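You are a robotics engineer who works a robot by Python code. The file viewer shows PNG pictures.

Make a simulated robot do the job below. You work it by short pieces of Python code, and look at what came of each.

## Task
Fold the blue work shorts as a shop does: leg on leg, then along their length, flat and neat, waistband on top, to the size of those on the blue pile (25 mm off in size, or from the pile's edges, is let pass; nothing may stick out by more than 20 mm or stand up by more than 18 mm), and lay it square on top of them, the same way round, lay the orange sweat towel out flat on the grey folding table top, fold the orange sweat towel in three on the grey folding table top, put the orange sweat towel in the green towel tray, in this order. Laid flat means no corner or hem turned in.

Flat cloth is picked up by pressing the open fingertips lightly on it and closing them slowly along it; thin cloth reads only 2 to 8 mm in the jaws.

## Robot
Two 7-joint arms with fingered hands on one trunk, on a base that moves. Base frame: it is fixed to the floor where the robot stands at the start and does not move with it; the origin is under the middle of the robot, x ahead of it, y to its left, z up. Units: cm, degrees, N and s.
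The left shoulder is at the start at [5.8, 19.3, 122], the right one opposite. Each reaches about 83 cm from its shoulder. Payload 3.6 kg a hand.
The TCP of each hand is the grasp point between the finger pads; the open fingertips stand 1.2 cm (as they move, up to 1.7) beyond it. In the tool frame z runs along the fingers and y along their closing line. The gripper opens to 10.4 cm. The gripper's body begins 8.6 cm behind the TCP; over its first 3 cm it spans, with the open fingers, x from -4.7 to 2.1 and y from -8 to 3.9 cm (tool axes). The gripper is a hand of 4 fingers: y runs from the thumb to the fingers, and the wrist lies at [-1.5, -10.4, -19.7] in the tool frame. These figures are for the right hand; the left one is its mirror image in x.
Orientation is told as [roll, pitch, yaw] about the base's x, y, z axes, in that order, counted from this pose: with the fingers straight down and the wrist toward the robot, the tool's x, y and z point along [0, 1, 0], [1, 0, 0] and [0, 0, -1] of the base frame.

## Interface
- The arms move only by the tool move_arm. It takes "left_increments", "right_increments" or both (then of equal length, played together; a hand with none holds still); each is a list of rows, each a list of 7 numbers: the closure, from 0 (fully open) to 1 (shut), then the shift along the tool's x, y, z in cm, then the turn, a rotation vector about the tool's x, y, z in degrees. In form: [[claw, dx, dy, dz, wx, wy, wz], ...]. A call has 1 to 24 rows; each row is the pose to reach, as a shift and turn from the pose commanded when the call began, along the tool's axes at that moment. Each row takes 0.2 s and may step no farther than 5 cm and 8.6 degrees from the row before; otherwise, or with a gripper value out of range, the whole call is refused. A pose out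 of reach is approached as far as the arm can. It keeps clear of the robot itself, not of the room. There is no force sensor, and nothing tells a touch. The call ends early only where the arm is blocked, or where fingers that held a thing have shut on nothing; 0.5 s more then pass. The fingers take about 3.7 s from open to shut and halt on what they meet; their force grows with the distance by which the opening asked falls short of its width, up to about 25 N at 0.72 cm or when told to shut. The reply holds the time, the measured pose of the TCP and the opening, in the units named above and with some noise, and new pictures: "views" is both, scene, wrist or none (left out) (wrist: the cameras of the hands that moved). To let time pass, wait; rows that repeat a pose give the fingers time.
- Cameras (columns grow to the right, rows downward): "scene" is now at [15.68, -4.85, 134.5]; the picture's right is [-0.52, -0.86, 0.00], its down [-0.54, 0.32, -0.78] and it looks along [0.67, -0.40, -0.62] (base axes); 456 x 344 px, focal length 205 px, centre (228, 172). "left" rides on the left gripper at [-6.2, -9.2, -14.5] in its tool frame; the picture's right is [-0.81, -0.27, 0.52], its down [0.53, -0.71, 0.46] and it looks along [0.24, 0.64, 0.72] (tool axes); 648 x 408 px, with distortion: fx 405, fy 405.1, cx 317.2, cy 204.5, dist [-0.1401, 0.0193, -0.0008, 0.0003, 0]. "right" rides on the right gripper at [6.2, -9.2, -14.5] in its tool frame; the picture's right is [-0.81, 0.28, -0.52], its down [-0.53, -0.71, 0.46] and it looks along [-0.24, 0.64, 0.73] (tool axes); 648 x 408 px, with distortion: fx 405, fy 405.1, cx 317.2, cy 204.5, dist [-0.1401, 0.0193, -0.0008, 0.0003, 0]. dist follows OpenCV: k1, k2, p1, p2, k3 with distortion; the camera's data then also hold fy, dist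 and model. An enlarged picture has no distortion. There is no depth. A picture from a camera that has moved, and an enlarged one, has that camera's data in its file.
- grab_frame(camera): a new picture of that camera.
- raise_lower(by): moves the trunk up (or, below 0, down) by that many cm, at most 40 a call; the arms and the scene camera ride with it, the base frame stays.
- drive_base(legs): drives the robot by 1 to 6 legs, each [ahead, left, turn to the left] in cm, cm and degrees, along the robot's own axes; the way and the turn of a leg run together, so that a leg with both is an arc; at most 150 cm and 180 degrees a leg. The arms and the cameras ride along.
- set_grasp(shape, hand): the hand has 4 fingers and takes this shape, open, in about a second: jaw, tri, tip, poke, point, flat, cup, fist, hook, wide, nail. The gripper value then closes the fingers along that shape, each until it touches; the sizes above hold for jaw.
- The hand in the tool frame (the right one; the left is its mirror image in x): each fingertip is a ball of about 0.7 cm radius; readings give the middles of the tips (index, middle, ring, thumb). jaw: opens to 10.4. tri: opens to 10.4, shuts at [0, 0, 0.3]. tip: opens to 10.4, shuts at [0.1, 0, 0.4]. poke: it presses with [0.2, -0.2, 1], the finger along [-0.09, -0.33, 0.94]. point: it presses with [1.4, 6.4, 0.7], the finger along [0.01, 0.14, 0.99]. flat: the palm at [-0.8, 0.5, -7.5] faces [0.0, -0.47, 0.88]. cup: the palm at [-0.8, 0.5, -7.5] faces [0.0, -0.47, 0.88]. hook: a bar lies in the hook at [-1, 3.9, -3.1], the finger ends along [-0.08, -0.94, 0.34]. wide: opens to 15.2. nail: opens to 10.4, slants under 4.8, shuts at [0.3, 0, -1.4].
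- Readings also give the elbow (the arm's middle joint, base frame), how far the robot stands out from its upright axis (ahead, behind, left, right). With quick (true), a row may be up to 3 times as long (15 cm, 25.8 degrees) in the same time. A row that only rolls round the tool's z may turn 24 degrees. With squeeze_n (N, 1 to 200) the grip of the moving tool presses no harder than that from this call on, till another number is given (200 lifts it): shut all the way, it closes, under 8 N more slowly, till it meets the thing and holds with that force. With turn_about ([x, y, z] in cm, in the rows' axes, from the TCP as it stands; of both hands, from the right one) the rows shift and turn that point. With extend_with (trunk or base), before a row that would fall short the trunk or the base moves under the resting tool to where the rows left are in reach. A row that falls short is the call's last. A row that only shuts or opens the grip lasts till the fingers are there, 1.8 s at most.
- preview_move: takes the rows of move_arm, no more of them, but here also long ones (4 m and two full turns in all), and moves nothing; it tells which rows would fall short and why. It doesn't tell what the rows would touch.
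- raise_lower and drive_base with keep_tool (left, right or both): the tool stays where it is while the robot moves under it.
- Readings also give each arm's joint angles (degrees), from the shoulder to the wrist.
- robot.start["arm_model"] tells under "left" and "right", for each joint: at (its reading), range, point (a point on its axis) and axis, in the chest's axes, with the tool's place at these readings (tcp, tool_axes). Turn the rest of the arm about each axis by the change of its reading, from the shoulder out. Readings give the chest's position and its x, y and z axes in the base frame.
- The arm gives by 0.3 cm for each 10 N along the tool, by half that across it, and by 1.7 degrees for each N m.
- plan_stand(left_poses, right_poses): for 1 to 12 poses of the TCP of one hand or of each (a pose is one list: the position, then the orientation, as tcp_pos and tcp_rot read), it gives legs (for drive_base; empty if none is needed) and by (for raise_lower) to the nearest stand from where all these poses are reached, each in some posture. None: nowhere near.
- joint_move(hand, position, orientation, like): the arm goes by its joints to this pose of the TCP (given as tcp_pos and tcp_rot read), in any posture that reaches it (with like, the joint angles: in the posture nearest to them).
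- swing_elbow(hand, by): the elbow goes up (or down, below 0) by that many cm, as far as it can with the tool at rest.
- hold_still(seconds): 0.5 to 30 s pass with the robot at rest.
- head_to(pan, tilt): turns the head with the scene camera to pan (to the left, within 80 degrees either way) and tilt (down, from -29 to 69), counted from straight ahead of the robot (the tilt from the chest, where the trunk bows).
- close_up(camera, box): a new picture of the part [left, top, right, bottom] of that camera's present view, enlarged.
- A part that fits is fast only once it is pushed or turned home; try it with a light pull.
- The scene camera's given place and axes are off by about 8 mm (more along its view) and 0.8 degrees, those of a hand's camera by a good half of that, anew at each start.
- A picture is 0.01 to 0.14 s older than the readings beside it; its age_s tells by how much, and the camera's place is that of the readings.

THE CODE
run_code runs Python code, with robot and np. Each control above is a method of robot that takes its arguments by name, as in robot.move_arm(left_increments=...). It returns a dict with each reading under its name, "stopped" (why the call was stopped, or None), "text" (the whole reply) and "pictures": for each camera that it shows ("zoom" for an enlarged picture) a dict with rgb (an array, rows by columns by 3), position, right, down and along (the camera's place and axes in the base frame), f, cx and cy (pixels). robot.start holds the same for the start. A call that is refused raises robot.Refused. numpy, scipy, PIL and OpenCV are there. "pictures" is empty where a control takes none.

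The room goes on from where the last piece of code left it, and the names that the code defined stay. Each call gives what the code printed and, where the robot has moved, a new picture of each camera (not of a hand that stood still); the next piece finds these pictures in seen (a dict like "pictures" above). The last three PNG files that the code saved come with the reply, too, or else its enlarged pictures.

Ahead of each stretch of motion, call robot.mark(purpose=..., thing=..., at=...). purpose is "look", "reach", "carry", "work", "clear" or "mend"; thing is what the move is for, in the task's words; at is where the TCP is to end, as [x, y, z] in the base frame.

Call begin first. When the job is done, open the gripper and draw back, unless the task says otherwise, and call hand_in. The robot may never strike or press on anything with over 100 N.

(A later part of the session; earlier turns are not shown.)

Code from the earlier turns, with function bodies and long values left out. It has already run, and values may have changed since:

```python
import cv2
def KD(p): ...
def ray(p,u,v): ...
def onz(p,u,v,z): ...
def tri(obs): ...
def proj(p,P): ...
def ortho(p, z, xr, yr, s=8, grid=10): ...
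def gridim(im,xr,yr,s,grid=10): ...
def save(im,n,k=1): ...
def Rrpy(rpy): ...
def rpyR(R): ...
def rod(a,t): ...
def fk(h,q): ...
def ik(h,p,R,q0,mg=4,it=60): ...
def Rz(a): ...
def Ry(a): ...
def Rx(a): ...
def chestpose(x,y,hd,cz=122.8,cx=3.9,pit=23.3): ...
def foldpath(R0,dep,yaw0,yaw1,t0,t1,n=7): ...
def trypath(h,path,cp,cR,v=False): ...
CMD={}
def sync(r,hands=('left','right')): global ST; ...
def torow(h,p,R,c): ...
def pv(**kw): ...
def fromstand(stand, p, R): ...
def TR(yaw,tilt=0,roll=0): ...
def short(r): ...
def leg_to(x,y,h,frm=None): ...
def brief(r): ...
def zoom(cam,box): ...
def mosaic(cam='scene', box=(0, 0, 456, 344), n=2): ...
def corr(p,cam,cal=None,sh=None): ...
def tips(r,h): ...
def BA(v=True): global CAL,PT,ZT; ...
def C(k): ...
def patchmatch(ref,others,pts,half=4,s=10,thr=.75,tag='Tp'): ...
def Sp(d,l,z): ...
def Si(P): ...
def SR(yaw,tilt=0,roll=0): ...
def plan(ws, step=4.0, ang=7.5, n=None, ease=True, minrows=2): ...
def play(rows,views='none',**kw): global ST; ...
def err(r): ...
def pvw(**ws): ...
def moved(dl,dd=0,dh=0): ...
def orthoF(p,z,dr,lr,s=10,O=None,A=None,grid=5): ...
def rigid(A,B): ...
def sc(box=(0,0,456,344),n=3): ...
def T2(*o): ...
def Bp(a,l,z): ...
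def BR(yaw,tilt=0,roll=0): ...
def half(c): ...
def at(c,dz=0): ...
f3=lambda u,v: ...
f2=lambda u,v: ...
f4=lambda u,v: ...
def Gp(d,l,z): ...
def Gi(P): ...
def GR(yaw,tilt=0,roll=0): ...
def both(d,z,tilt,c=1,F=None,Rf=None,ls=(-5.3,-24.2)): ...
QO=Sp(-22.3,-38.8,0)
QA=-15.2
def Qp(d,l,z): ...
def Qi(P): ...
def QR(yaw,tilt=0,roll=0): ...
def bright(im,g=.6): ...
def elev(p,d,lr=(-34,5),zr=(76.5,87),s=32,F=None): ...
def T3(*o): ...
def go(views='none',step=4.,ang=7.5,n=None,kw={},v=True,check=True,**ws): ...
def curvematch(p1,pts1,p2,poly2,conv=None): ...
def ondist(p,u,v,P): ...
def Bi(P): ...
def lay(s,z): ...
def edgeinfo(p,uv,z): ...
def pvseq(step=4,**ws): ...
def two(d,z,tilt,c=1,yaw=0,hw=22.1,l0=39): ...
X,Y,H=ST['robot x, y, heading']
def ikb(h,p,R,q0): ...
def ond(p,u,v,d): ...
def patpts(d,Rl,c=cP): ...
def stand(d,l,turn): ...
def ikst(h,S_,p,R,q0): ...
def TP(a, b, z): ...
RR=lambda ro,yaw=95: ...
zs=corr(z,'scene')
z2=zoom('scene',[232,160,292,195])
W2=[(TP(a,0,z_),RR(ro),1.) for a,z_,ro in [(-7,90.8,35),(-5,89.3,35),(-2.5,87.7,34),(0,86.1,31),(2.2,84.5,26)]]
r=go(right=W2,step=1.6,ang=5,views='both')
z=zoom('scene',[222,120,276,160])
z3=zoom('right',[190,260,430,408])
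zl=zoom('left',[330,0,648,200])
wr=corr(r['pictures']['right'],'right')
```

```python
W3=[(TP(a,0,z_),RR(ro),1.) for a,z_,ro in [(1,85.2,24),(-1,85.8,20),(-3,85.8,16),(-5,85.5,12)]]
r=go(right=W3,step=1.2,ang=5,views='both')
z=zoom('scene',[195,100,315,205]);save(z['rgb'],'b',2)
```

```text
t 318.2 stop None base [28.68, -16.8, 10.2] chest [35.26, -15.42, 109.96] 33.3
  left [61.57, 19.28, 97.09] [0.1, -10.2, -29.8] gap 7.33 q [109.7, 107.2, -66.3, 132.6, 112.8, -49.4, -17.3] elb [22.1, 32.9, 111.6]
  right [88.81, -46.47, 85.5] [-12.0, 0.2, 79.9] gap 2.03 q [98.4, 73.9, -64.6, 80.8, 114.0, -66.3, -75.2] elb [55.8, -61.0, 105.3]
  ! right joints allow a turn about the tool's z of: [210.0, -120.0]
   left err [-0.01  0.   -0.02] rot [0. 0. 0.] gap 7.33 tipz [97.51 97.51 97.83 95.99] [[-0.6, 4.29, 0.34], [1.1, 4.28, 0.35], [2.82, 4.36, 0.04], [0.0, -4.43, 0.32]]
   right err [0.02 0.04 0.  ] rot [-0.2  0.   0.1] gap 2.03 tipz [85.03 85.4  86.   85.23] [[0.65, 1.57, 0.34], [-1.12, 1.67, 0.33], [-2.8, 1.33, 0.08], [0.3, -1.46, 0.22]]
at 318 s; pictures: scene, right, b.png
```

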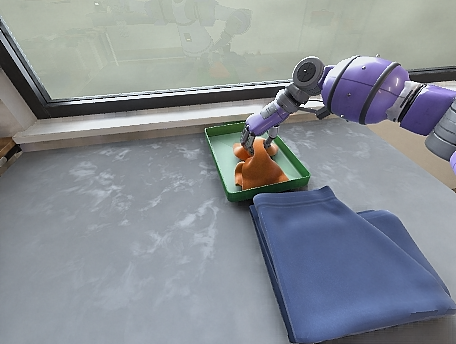

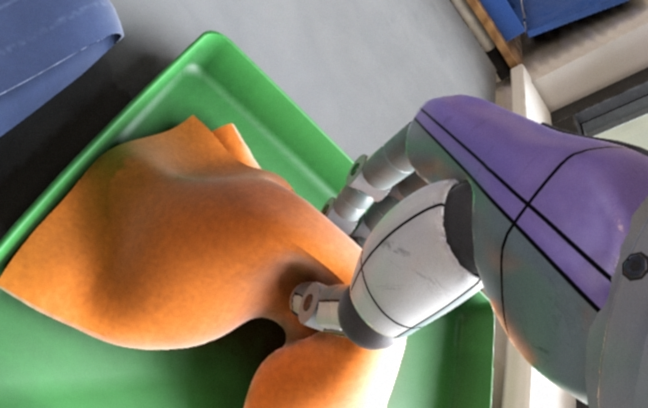

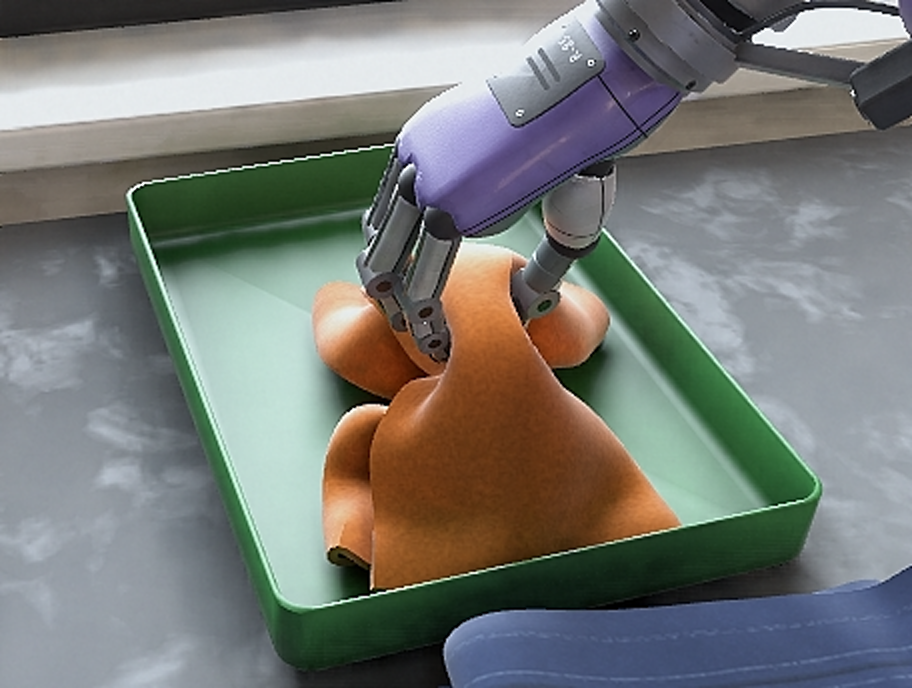

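```python
z=zoom('scene',[226,128,282,170]);save(z['rgb'],'a',2)
z3=zoom('right',[190,260,500,408]);save(z3['rgb'],'b',1.5)
zs=corr(z,'scene')
```

```text
at 318 s; pictures: a.png, b.png
```

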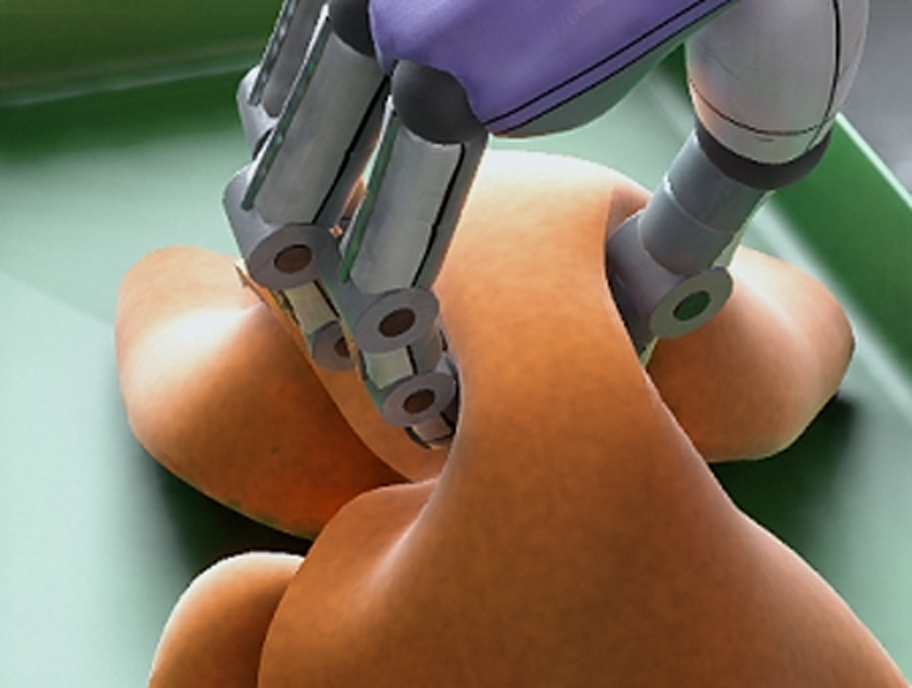

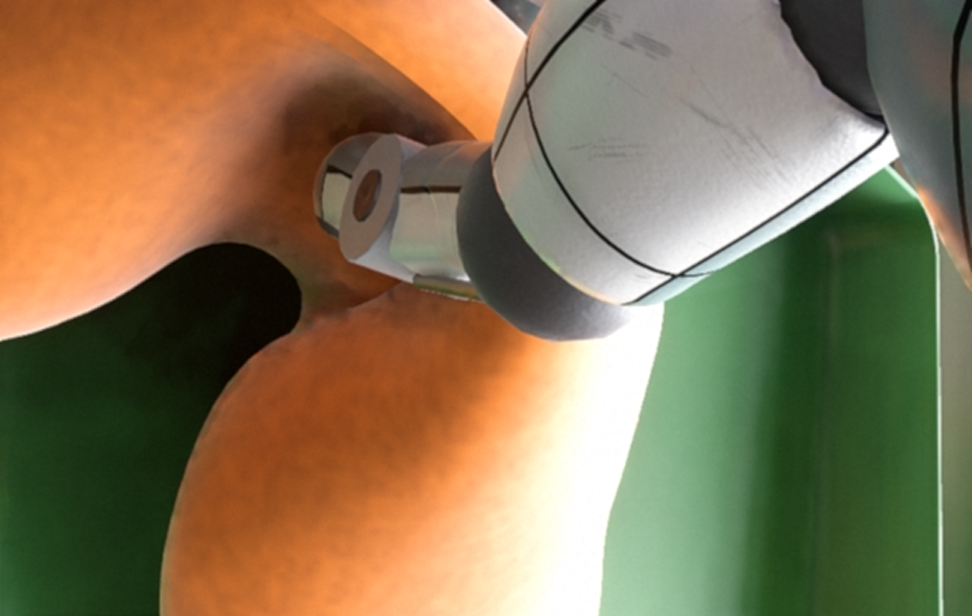

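```python
wr=corr(r['pictures']['right'],'right')
for zz in (78.6,80,81.5,83):
    print(zz,'farL top',Qi(onz(zs,165/2,248/2,zz)).round(1),'farL side',Qi(onz(zs,116/2,310/2,zz)).round(1),'farR',Qi(onz(zs,855/2,345/2,zz)).round(1),'wr sil',Qi(onz(wr,407,338,zz)).round(1),Qi(onz(wr,388,405,zz)).round(1))
print(Qi(CMD['right'][0]),Qi(wr['position']))
```

```text
78.6 farL top [56.6 -2.6 78.6] farL side [54.5 -1.1 78.6] farR [ 50.  -16.2  78.6] wr sil [56.2  0.3 78.6] [56.  -5.5 78.6]
80 farL top [54.6 -2.2 80. ] farL side [52.6 -0.7 80. ] farR [ 48.2 -15.3  80. ] wr sil [54.6 -0.9 80. ] [54.4 -6.3 80. ]
81.5 farL top [52.4 -1.7 81.5] farL side [50.5 -0.3 81.5] farR [ 46.2 -14.4  81.5] wr sil [52.9 -2.2 81.5] [52.7 -7.1 81.5]
83 farL top [50.3 -1.2 83. ] farL side [48.4  0.2 83. ] farR [ 44.3 -13.4  83. ] wr sil [51.2 -3.4 83. ] [51. -8. 83.]
[42.21681307 -6.00969254 85.5       ] [ 33.56077763 -16.49671164  98.47397004]
at 318 s; pictures: none, as the robot has not moved
```

```python
W4=[(TP(a,0,z_),RR(ro),1.) for a,z_,ro in [(-6,85.6,3),(-6.5,85.2,-6),(-6.5,84.4,-10)]]
r=go(right=W4,step=1.2,ang=5,views='both')
z=zoom('scene',[210,115,310,200]);save(z['rgb'],'b',2)
```

```text
t 319.7 stop None base [28.67, -16.8, 10.2] chest [35.26, -15.42, 109.98] 33.3
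  left [61.58, 19.29, 97.08] [0.1, -10.1, -29.8] gap 7.33 q [109.7, 107.2, -66.3, 132.6, 112.8, -49.4, -17.3] elb [22.1, 32.9, 111.6]
  right [87.29, -46.19, 84.41] [10.0, -0.2, 79.9] gap 2.02 q [104.3, 61.2, -67.9, 57.4, 117.9, -88.6, -72.6] elb [61.3, -56.79, 104.3]
  ! right joints allow a turn about the tool's z of: [230.0, -30.0]
   left err [ 0.    0.01 -0.03] rot [0.  0.1 0. ] gap 7.33 tipz [97.5  97.49 97.81 95.99] [[-0.6, 4.29, 0.34], [1.1, 4.28, 0.35], [2.82, 4.36, 0.04], [0.0, -4.43, 0.32]]
   right err [-0.02  0.05  0.01] rot [ 0.2 -0.   0.1] gap 2.02 tipz [84.19 83.9  83.85 84.24] [[0.65, 1.57, 0.34], [-1.12, 1.67, 0.33], [-2.8, 1.33, 0.08], [0.3, -1.46, 0.22]]
at 320 s; pictures: scene, right, b.png
```

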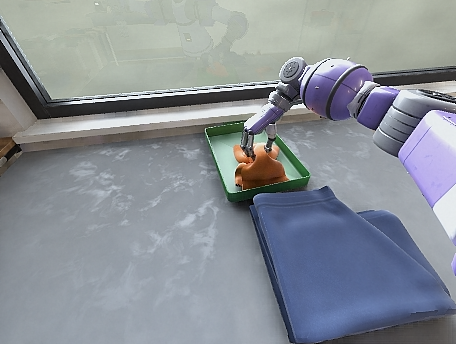

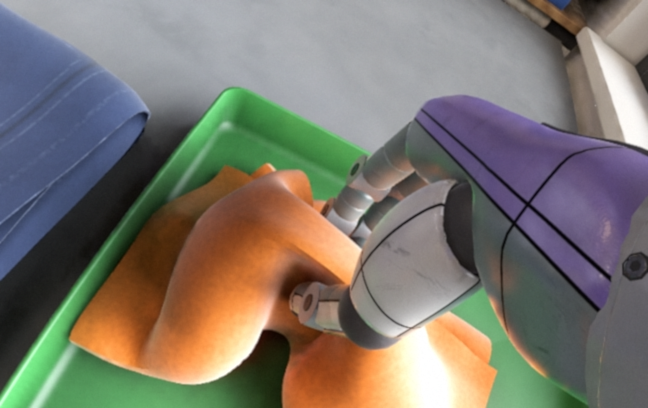

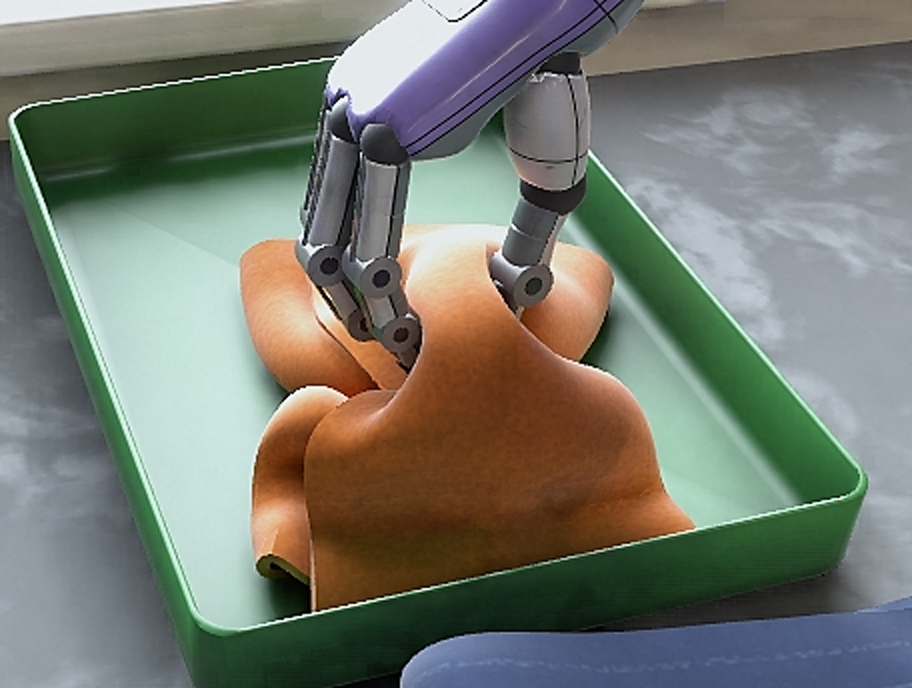

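```python
robot.mark(purpose='carry',thing='orange sweat towel',at=list(map(float,TP(0.5,0,80.4))))
W5=[(TP(a,0,z_),RR(ro),1.) for a,z_,ro in [(-5,84,-9),(-2.5,83.2,-5),(0,82.4,0),(1.5,81.8,3)]]
r=go(right=W5,step=1.1,ang=5,views='both')
z=zoom('scene',[195,100,315,205]);save(z['rgb'],'b',2)
```

```text
t 322.1 stop None base [28.68, -16.8, 10.2] chest [35.25, -15.41, 109.98] 33.3
  left [61.57, 19.29, 97.09] [0.1, -10.2, -29.8] gap 7.33 q [109.7, 107.2, -66.3, 132.6, 112.8, -49.4, -17.3] elb [22.1, 32.9, 111.6]
  right [95.22, -47.63, 81.88] [-3.0, -0.1, 80.1] gap 2.02 q [107.0, 48.6, -65.6, 33.1, 111.3, -84.1, -91.3] elb [65.7, -51.6, 103.7]
  ! right joints allow a turn about the tool's z of: [210.0, 0.0]
   left err [-0.01  0.01 -0.02] rot [0. 0. 0.] gap 7.33 tipz [97.51 97.51 97.83 95.99] [[-0.6, 4.29, 0.34], [1.1, 4.28, 0.35], [2.82, 4.36, 0.04], [0.0, -4.43, 0.32]]
   right err [0.04 0.06 0.08] rot [ 0.1 -0.   0.3] gap 2.02 tipz [81.51 81.61 81.95 81.64] [[0.65, 1.57, 0.34], [-1.12, 1.67, 0.33], [-2.8, 1.33, 0.08], [0.3, -1.46, 0.22]]
at 322 s; pictures: scene, right, b.png
```

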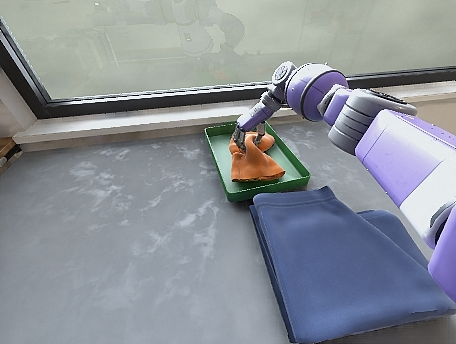

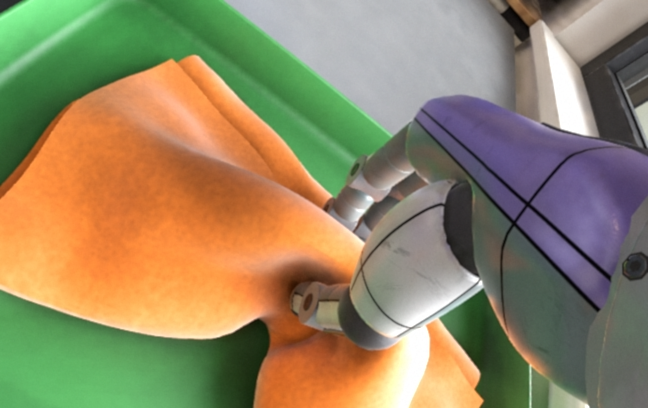

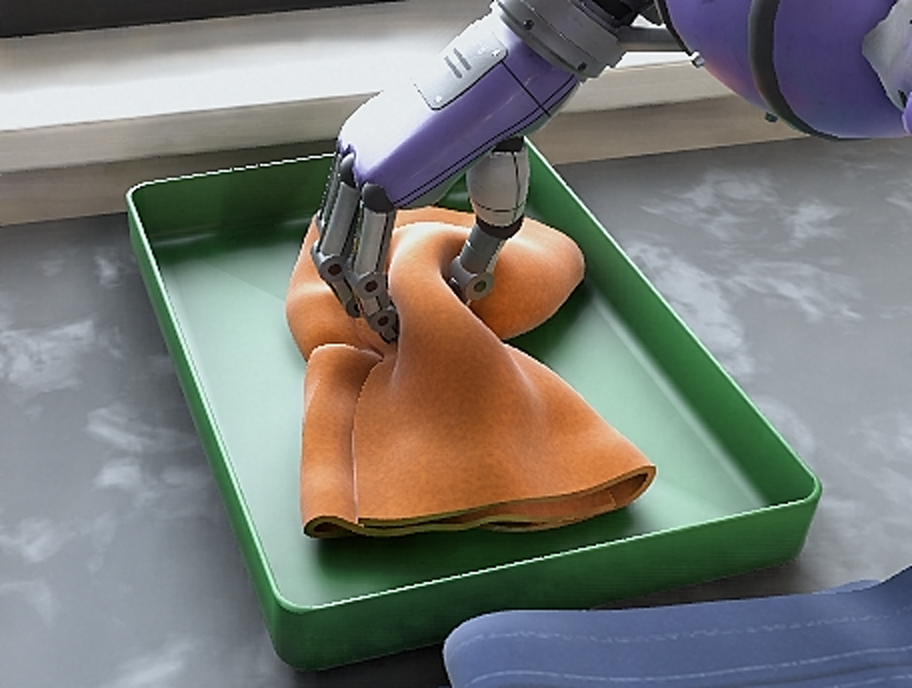

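```python
z=zoom('scene',[226,122,282,164]);save(z['rgb'],'a',2)
z3=zoom('right',[230,260,540,408]);save(z3['rgb'],'b',1.5)
zs=corr(z,'scene');wr=corr(r['pictures']['right'],'right')
print(Qi(onz(wr,483,402,79.3)),Qi(onz(wr,478,378,79)),Qi(onz(wr,190,55,79)))
```

```text
[63.50544344 -4.27972621 79.3       ] [63.07935953 -2.7514503  79.        ] [36.16788982  2.96466352 79.        ]
at 322 s; pictures: a.png, b.png
```

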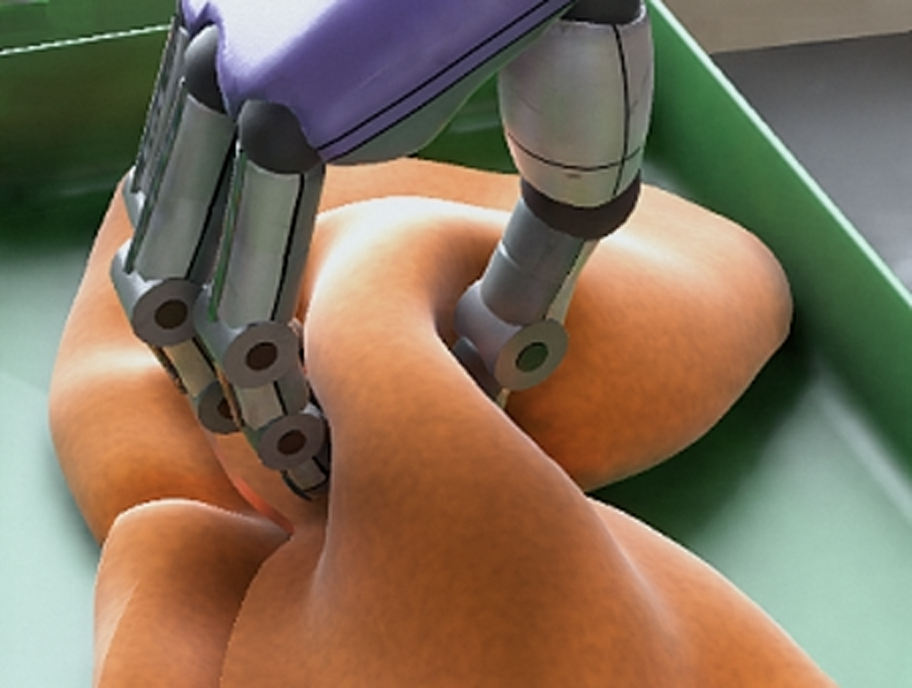

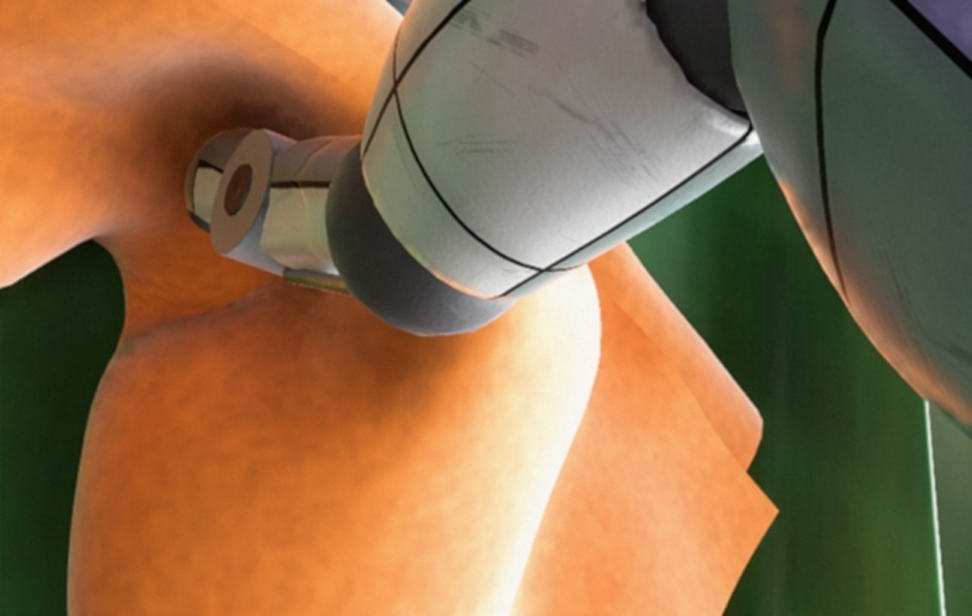

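```python
S2=sc((195,100,315,205),2)
o=orthoF(S2,79.3,(28,70),(-24,12),s=18,O=QO,A=QA);save(o if isinstance(o,np.ndarray) else o[0],'a')
o=orthoF(wr,79.3,(28,70),(-24,12),s=18,O=QO,A=QA);save(o if isinstance(o,np.ndarray) else o[0],'b')
for zz in (79,80,81,82): print(zz,Qi(onz(zs,790/2,300/2,zz)).round(1),Qi(onz(zs,720/2,215/2,zz)).round(1))
for a,yw,ro in [(-2,108,0),(-1.5,110,5),(0,105,5),(0,110,8)]: print(a,yw,ro,pvw(right=[(TP(a,0,81),RR(ro,yw),1.)])[:60])
```

```text
79 [ 54.9 -16.5  79. ] [ 58.6 -16.1  79. ]
80 [ 53.5 -15.8  80. ] [ 57.1 -15.5  80. ]
81 [ 52.  -15.2  81. ] [ 55.6 -14.9  81. ]
82 [ 50.6 -14.5  82. ] [ 54.1 -14.2  82. ]
-2 108 0 OK
-1.5 110 5 OK
0 105 5 OK
0 110 8 OK
at 322 s; pictures: scene, a.png, b.png
```

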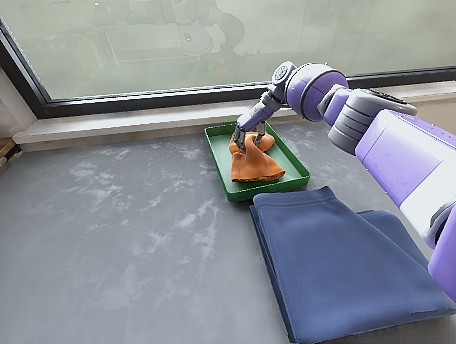

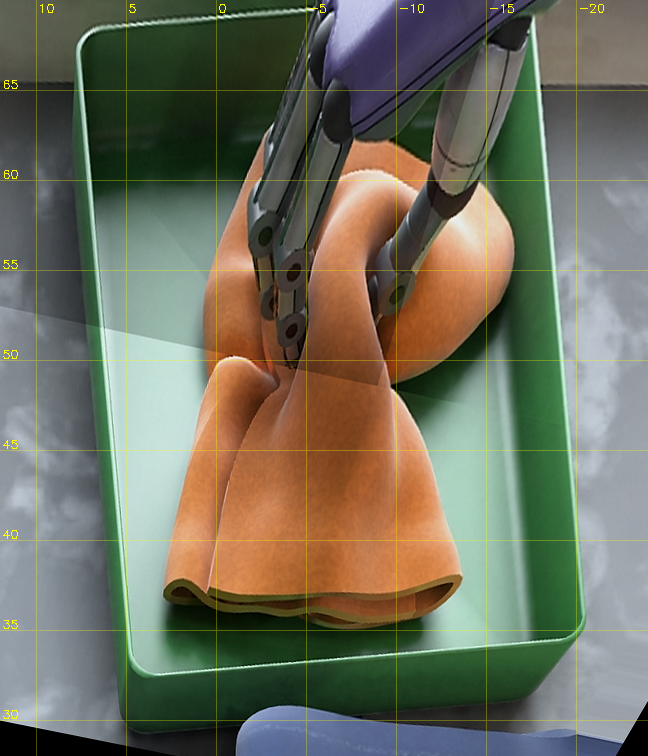

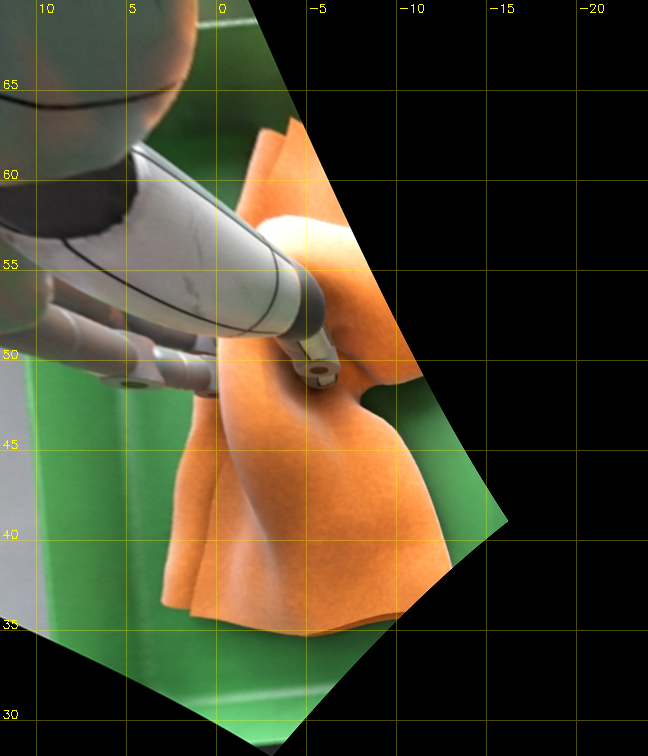

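```python
W6=[(TP(a,b,z_),RR(ro,yw),1.) for a,b,z_,ro,yw in [(0.3,0,81.8,3,99),(-1,0,81.6,2,105),(-1.8,0,81.2,0,109)]]
r=go(right=W6,step=.8,ang=3,views='both')
S2=sc((195,100,315,205),2)
o=orthoF(S2,79.3,(28,70),(-24,12),s=18,O=QO,A=QA);save(o if isinstance(o,np.ndarray) else o[0],'a')
z=zoom('scene',[195,100,315,205]);save(z['rgb'],'b',2)
```

```text
t 323.6 stop None base [28.68, -16.8, 10.2] chest [35.25, -15.41, 109.98] 33.3
  left [61.57, 19.29, 97.08] [0.1, -10.2, -29.8] gap 7.33 q [109.7, 107.2, -66.3, 132.6, 112.8, -49.4, -17.3] elb [22.1, 32.9, 111.6]
  right [91.96, -47.03, 81.27] [-0.1, -0.1, 93.8] gap 2.02 q [106.6, 47.6, -65.9, 32.6, 110.7, -93.8, -100.6] elb [66.0, -51.1, 103.4]
  ! right joints allow a turn about the tool's z of: [230.0, 0.0]
   left err [-0.01  0.01 -0.03] rot [0. 0. 0.] gap 7.33 tipz [97.5  97.5  97.82 95.98] [[-0.6, 4.29, 0.34], [1.1, 4.28, 0.35], [2.82, 4.36, 0.04], [0.0, -4.43, 0.32]]
   right err [0.03 0.06 0.07] rot [ 0.1 -0.1 -0. ] gap 2.02 tipz [80.93 80.94 81.2  81.07] [[0.65, 1.57, 0.34], [-1.12, 1.67, 0.33], [-2.8, 1.33, 0.08], [0.45, -1.32, 0.2]]
at 324 s; pictures: scene, right, a.png, b.png
```

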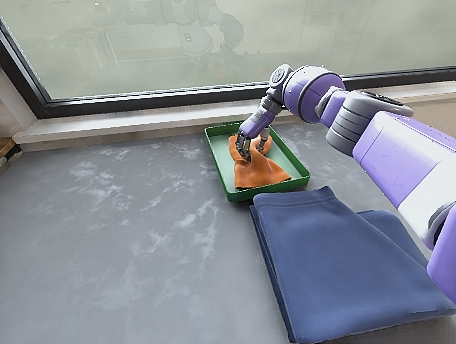

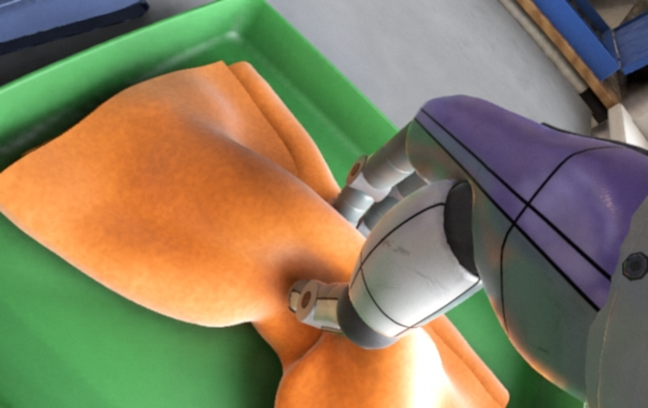

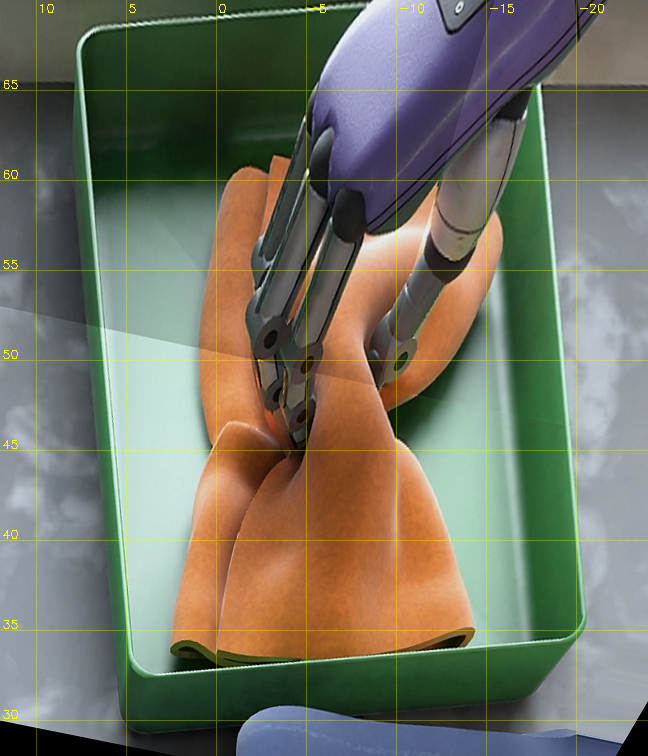

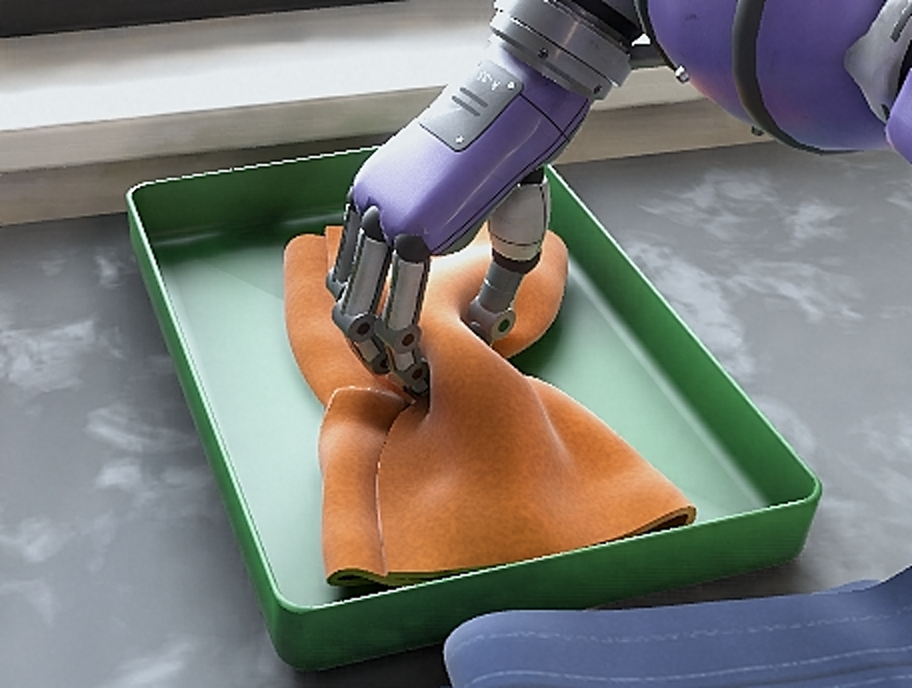

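```python
Rf=RR(0,103);Pf=TP(-1.3,1.2,80.3)
r=play({'right':[(TP(-1.6,.6,81.1),RR(0,106),1.),(TP(-1.3,1.2,80.8),Rf,1.),(Pf,Rf,.9)]},views='none');err(r)
robot.mark(purpose='work',thing='orange sweat towel',at=list(map(float,Pf)))
r=play({'right':[(Pf,Rf,float(c)) for c in np.linspace(.82,.46,10)]},views='both');brief(r);err(r)
z=zoom('scene',[195,100,315,205]);save(z['rgb'],'b',2)
```

```text
left err [-0.06  0.01 -0.01] rot [0. 0. 0.] gap 7.33 tipz [97.52 97.52 97.84 96.  ] [[-0.6, 4.29, 0.34], [1.1, 4.28, 0.35], [2.82, 4.36, 0.04], [0.0, -4.43, 0.32]]
   right err [0.03 0.08 0.29] rot [-0.  -0.1  0.3] gap 2.02 tipz [80.25 80.26 80.58 80.4 ] [[0.65, 1.57, 0.34], [-1.12, 1.67, 0.33], [-2.77, 1.33, 0.01], [0.42, -1.28, 0.19]]
t 327.7 stop None base [28.68, -16.8, 10.2] chest [35.2, -15.41, 110.01] 33.2
  left [61.53, 19.29, 97.1] [0.1, -10.2, -29.8] gap 7.33 q [109.6, 107.2, -66.4, 132.6, 112.8, -49.3, -17.3] elb [22.1, 32.9, 111.6]
  right [92.68, -45.86, 80.52] [-0.1, -0.1, 88.1] gap 5.74 q [105.9, 49.3, -69.7, 37.4, 114.8, -87.1, -94.1] elb [65.4, -51.9, 103.2]
  ! right joints allow a turn about the tool's z of: [220.0, -10.0]
   left err [-0.05  0.01 -0.01] rot [0. 0. 0.] gap 7.33 tipz [97.52 97.52 97.84 96.  ] [[-0.6, 4.29, 0.34], [1.1, 4.28, 0.35], [2.82, 4.36, 0.04], [0.0, -4.43, 0.32]]
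   right err [0.04 0.14 0.22] rot [ 0.1 -0.1  0.3] gap 5.74 tipz [80.12 80.17 80.48 80.17] [[0.61, 3.55, 0.41], [-1.13, 3.69, 0.36], [-2.76, 3.34, 0.05], [0.1, -3.48, 0.34]]
at 328 s; pictures: scene, right, b.png
```

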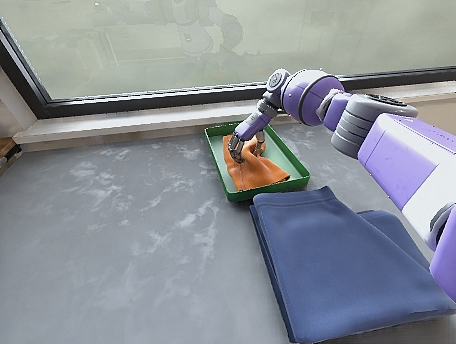

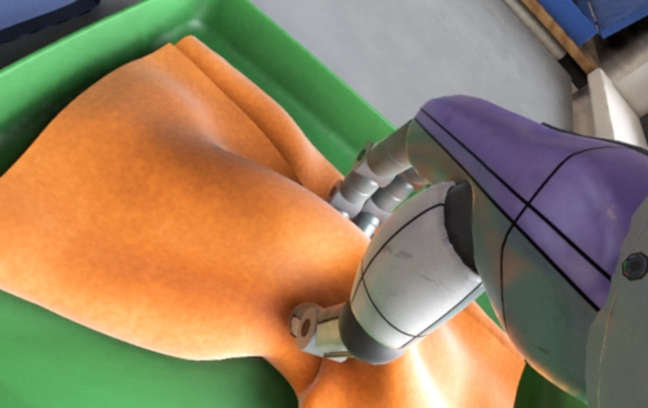

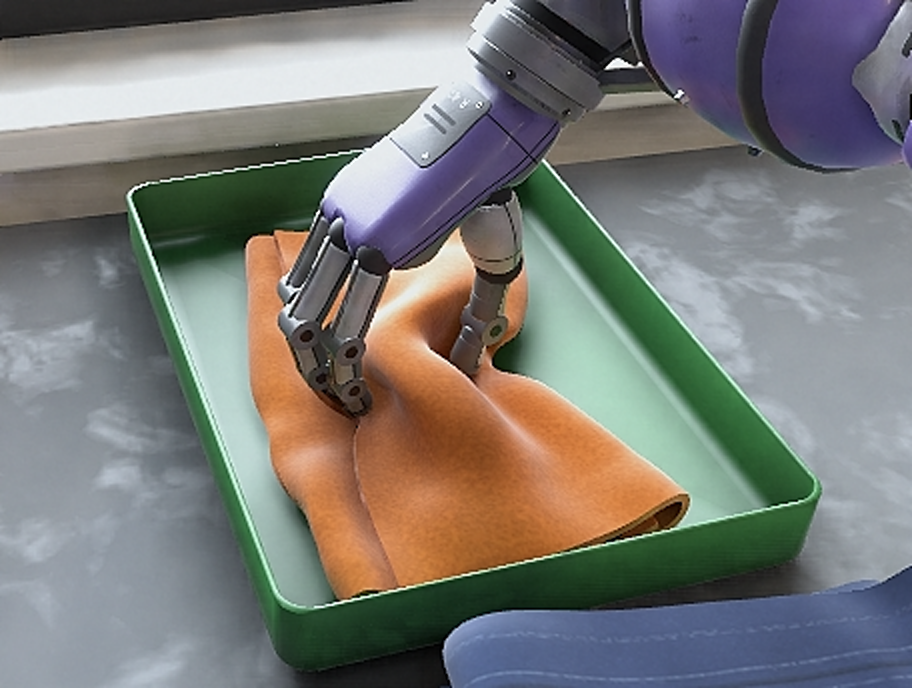

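```python
seq=[]
for i,c in enumerate(np.linspace(.42,.08,10)):
    t=(i+1)/10;seq.append((TP(-1.3+.2*t,1.2-1.2*t,80.3),RR(0,103-3*t),float(c)))
r=play({'right':seq},views='both');brief(r);err(r)
z=zoom('scene',[195,100,315,205]);save(z['rgb'],'b',2)
```

```text
t 330.8 stop None base [28.68, -16.8, 10.2] chest [35.22, -15.42, 110.01] 33.2
  left [61.55, 19.29, 97.1] [0.1, -10.2, -29.8] gap 7.33 q [109.6, 107.2, -66.4, 132.6, 112.8, -49.3, -17.3] elb [22.1, 32.9, 111.6]
  right [92.66, -47.14, 80.42] [-0.2, -0.3, 85.3] gap 9.28 q [105.2, 50.6, -68.8, 37.2, 114.9, -86.2, -93.2] elb [65.0, -52.4, 103.1]
  ! right joints allow a turn about the tool's z of: [220.0, -10.0]
   left err [-0.03  0.01 -0.01] rot [0. 0. 0.] gap 7.33 tipz [97.52 97.52 97.84 96.  ] [[-0.6, 4.29, 0.34], [1.1, 4.28, 0.35], [2.82, 4.36, 0.04], [0.0, -4.43, 0.32]]
   right err [0.04 0.08 0.12] rot [ 0.3 -0.2  0.5] gap 9.28 tipz [80.09 80.01 80.48 80.29] [[0.66, 5.77, 0.36], [-1.07, 5.93, 0.44], [-2.77, 5.46, -0.02], [0.01, -5.92, 0.1]]
at 331 s; pictures: scene, right, b.png
```

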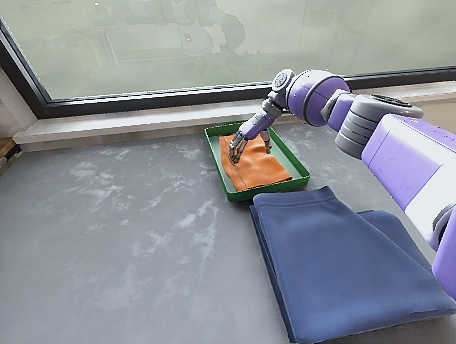

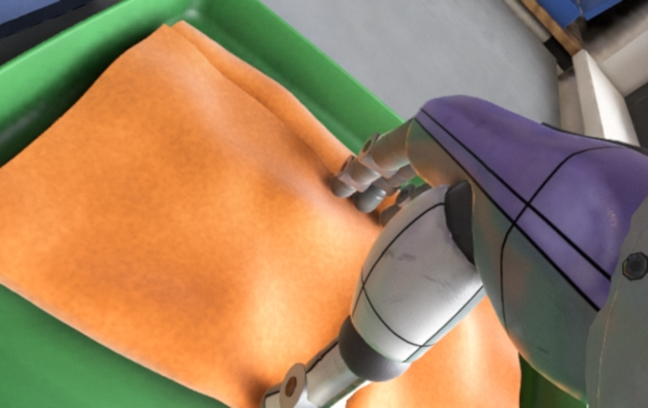

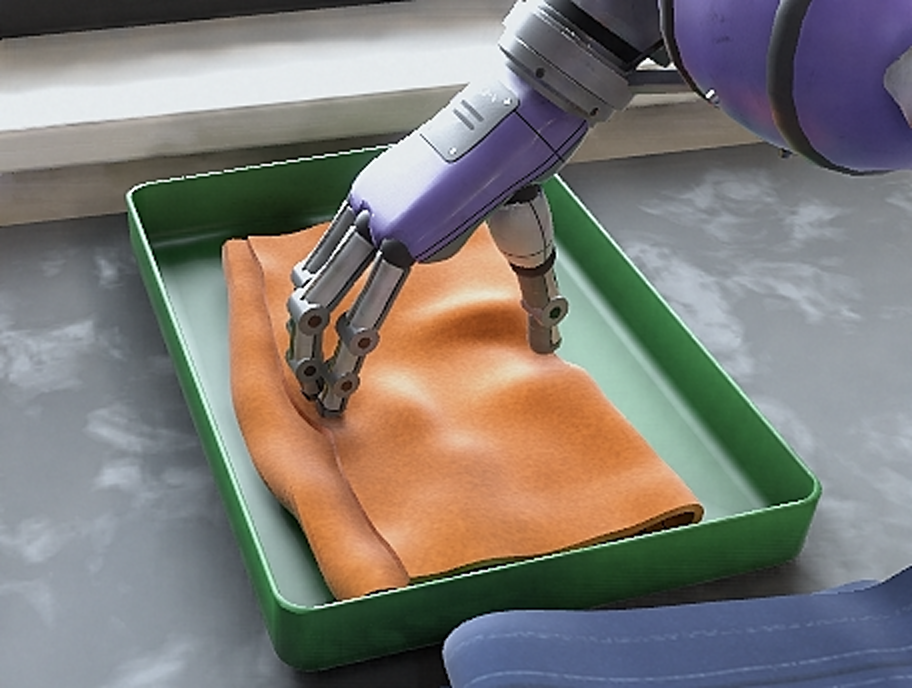

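```python
Ph=TP(-5,-3,93)
robot.mark(purpose='clear',thing='orange sweat towel',at=list(map(float,Ph)))
r=go(right=[(TP(-1.1,0,82.3),RR(0,100),.08),(TP(-2.5,-1,87),RR(0,95),.08),(Ph,QR(80,5,0),.08)],step=2.5,views='both')
S2=sc((195,100,315,205),2)
o=orthoF(S2,79.6,(28,70),(-24,12),s=18,O=QO,A=QA);save(o if isinstance(o,np.ndarray) else o[0],'a')
z=zoom('scene',[200,115,315,202]);save(z['rgb'],'b',2)
```

```text
t 332.8 stop None base [28.68, -16.8, 10.2] chest [35.25, -15.42, 110.0] 33.3
  left [61.58, 19.29, 97.09] [0.1, -10.2, -29.8] gap 7.33 q [109.6, 107.2, -66.4, 132.6, 112.8, -49.3, -17.3] elb [22.1, 32.9, 111.6]
  right [88.29, -49.39, 93.04] [0.0, -5.0, 64.8] gap 9.53 q [106.1, 74.5, -61.2, 72.5, 117.7, -77.8, -59.3] elb [55.9, -61.2, 107.1]
  ! right joints allow a turn about the tool's z of: [230.0, -50.0]
   left err [ 0.    0.01 -0.02] rot [0. 0. 0.] gap 7.33 tipz [97.51 97.51 97.83 95.99] [[-0.6, 4.29, 0.34], [1.1, 4.28, 0.35], [2.82, 4.36, 0.04], [0.0, -4.43, 0.32]]
   right err [0.05 0.07 0.04] rot [-0.  0. -0.] gap 9.53 tipz [93.17 93.05 93.54 92.27] [[0.55, 5.47, 0.35], [-1.06, 5.49, 0.47], [-2.77, 5.46, -0.02], [0.03, -5.47, 0.29]]
at 333 s; pictures: scene, right, a.png, b.png
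```

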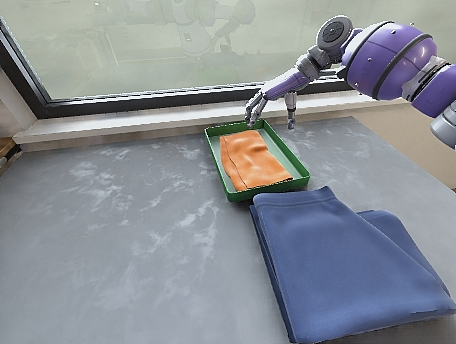

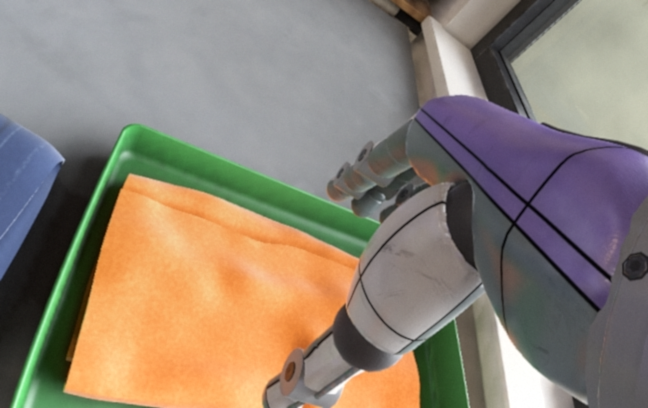

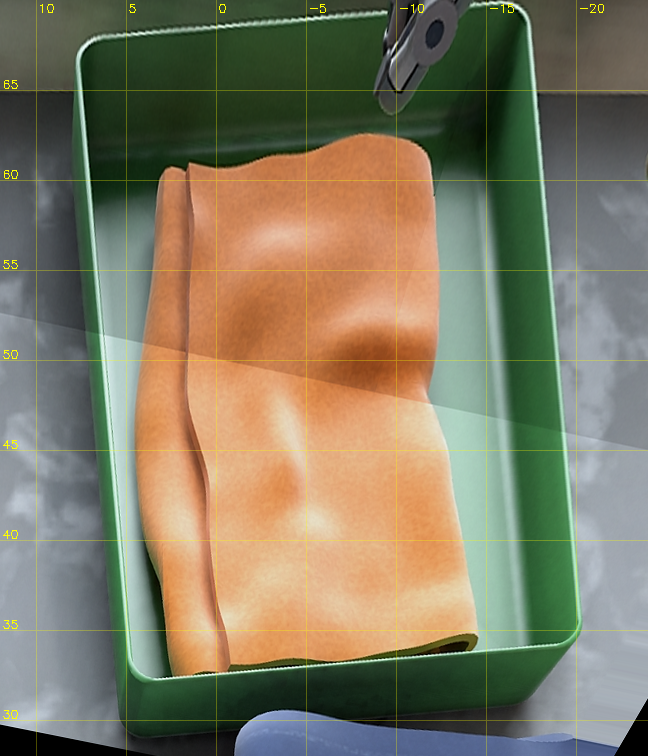

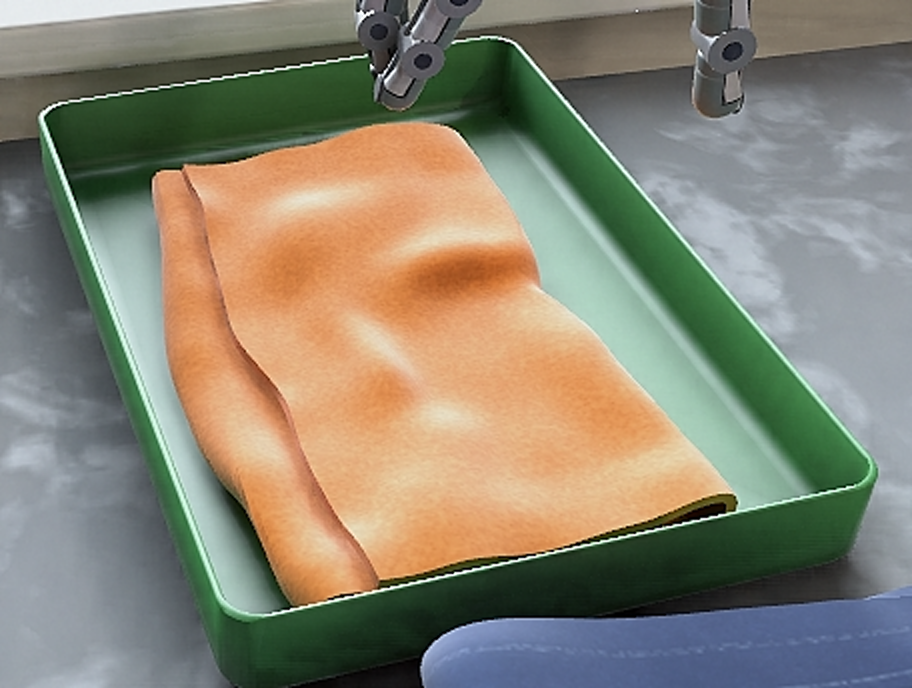

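```python
def mos(cam,box,n): return corr(mosaic(cam,box,n),cam)
A_=sc((212,124,302,196),2)
B_=mos('right',(50,160,430,408),2)
save(A_['rgb'],'a',1);save(B_['rgb'],'b',1)
print(A_['rgb'].shape,B_['rgb'].shape,Qi(A_['position']),Qi(B_['position']))
```

```text
(688, 912, 3) (822, 1296, 3) [ -4.34360281  10.71891737 120.86541603] [ 34.04415093 -18.61771325 106.77297494]
at 333 s; pictures: a.png, b.png
```

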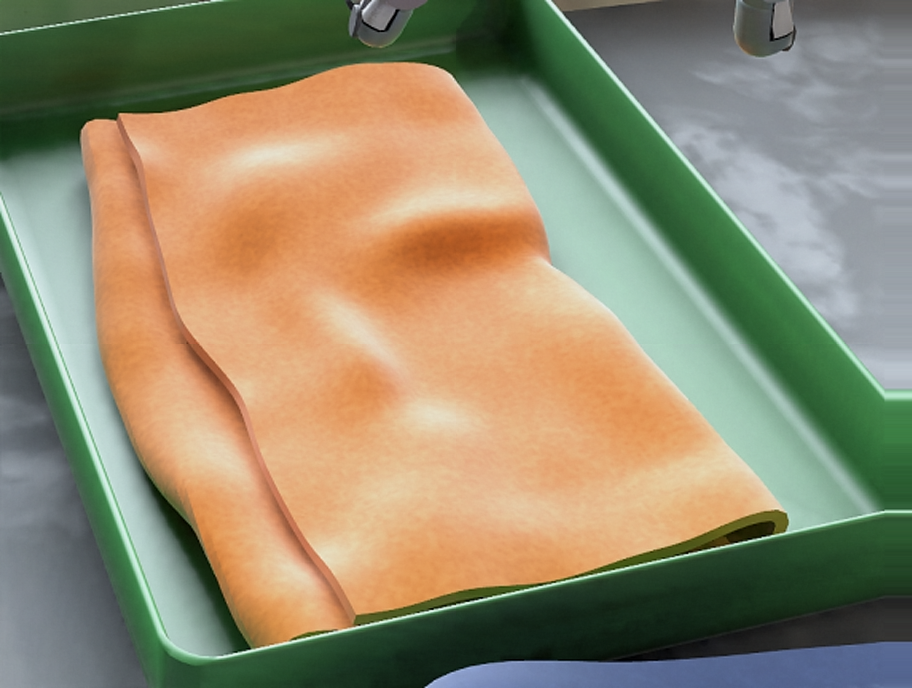

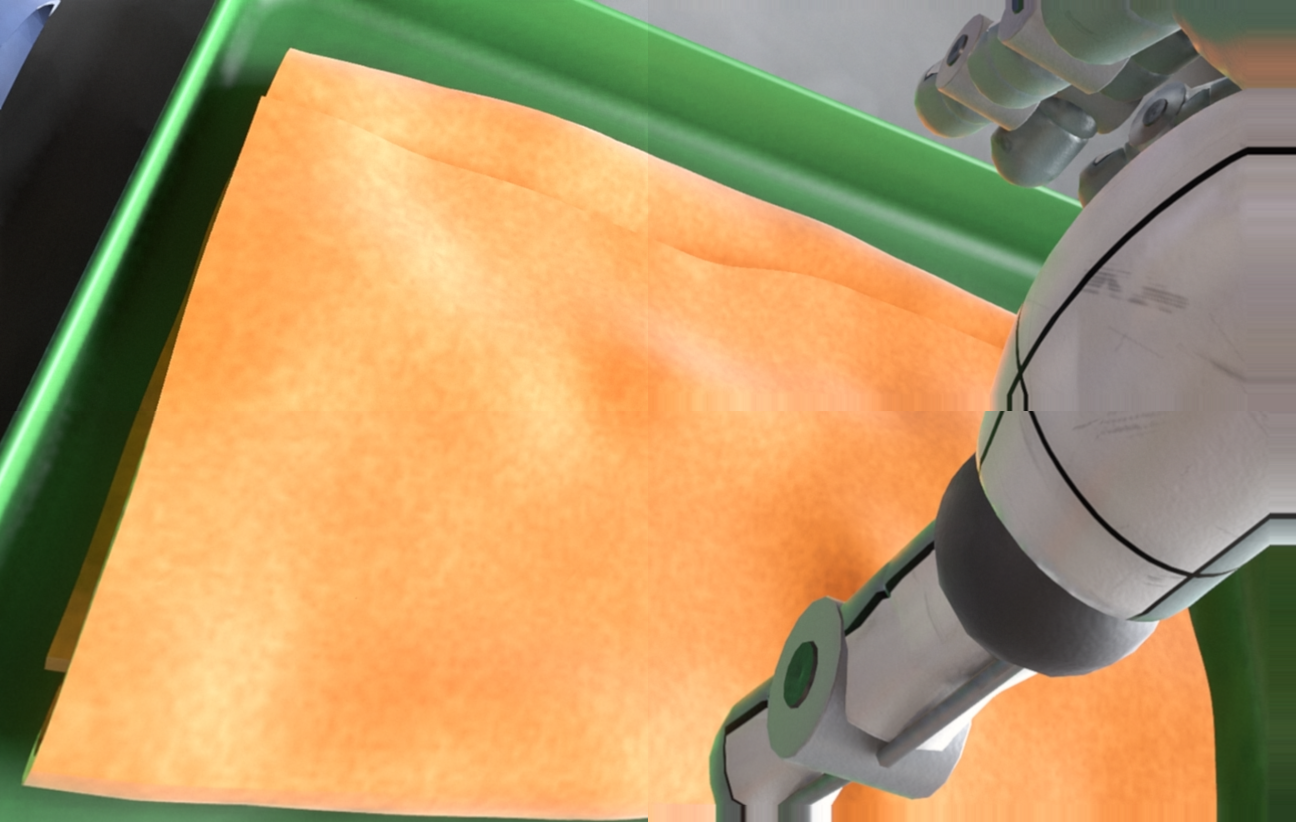

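```python
from scipy import ndimage as ndi
DR=(30,65);LR=(-17,7);s_=12
def tex(p,z,off=(0,0)):
    im=orthoF(p,z,(DR[0]+off[0],DR[1]+off[0]),(LR[0]+off[1],LR[1]+off[1]),s=s_,O=QO,A=QA,grid=0).astype(np.float32)
    g=im[...,1]+im[...,2]
    h=ndi.gaussian_filter(g,1.0)-ndi.gaussian_filter(g,3.5)
    return h/np.sqrt(ndi.gaussian_filter(h*h,6)+1e-3)
Zs=np.arange(78.6,83.01,.1)
def sweep(off):
    return np.array([ndi.gaussian_filter(tex(A_,z)*tex(B_,z,off),8) for z in Zs])
best=None
for t in np.arange(-.6,.61,.15):
    off=(t*.75,t*.66)
    C=sweep(off);m=C.max(0)[200:380,60:220].mean()
    print(round(t,2),round(float(m),3))
    if best is None or m>best[0]:best=(m,off,C)
C=best[2];H=Zs[C.argmax(0)];Q_=C.max(0)
vis=cv2.applyColorMap(np.clip((H-78.6)/4.4*255,0,255).astype(np.uint8),cv2.COLORMAP_JET)[...,::-1].copy();vis[Q_<.35]=0
save(gridim(vis,DR,LR,s_,5),'a',2)
for d in range(61,32,-2):
    print(d,' '.join(('%.1f'%H[int((DR[1]-d)*s_),int((LR[1]-l)*s_)] if Q_[int((DR[1]-d)*s_),int((LR[1]-l)*s_)]>.35 else '  - ') for l in range(3,-15,-2)))
```

```text
-0.6 0.256
Traceback (most recent call last):
  File "code150", line 14, in <module>
    C=sweep(off);m=C.max(0)[200:380,60:220].mean()
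  File "code150", line 10, in sweep
    return np.array([ndi.gaussian_filter(tex(A_,z)*tex(B_,z,off),8) for z in Zs])
                                         ~~~~~~~~~^~~~~~~~~~~~~~
ValueError: operands could not be broadcast together with shapes (420,288) (419,288)
at 333 s; pictures: none, as the robot has not moved
```

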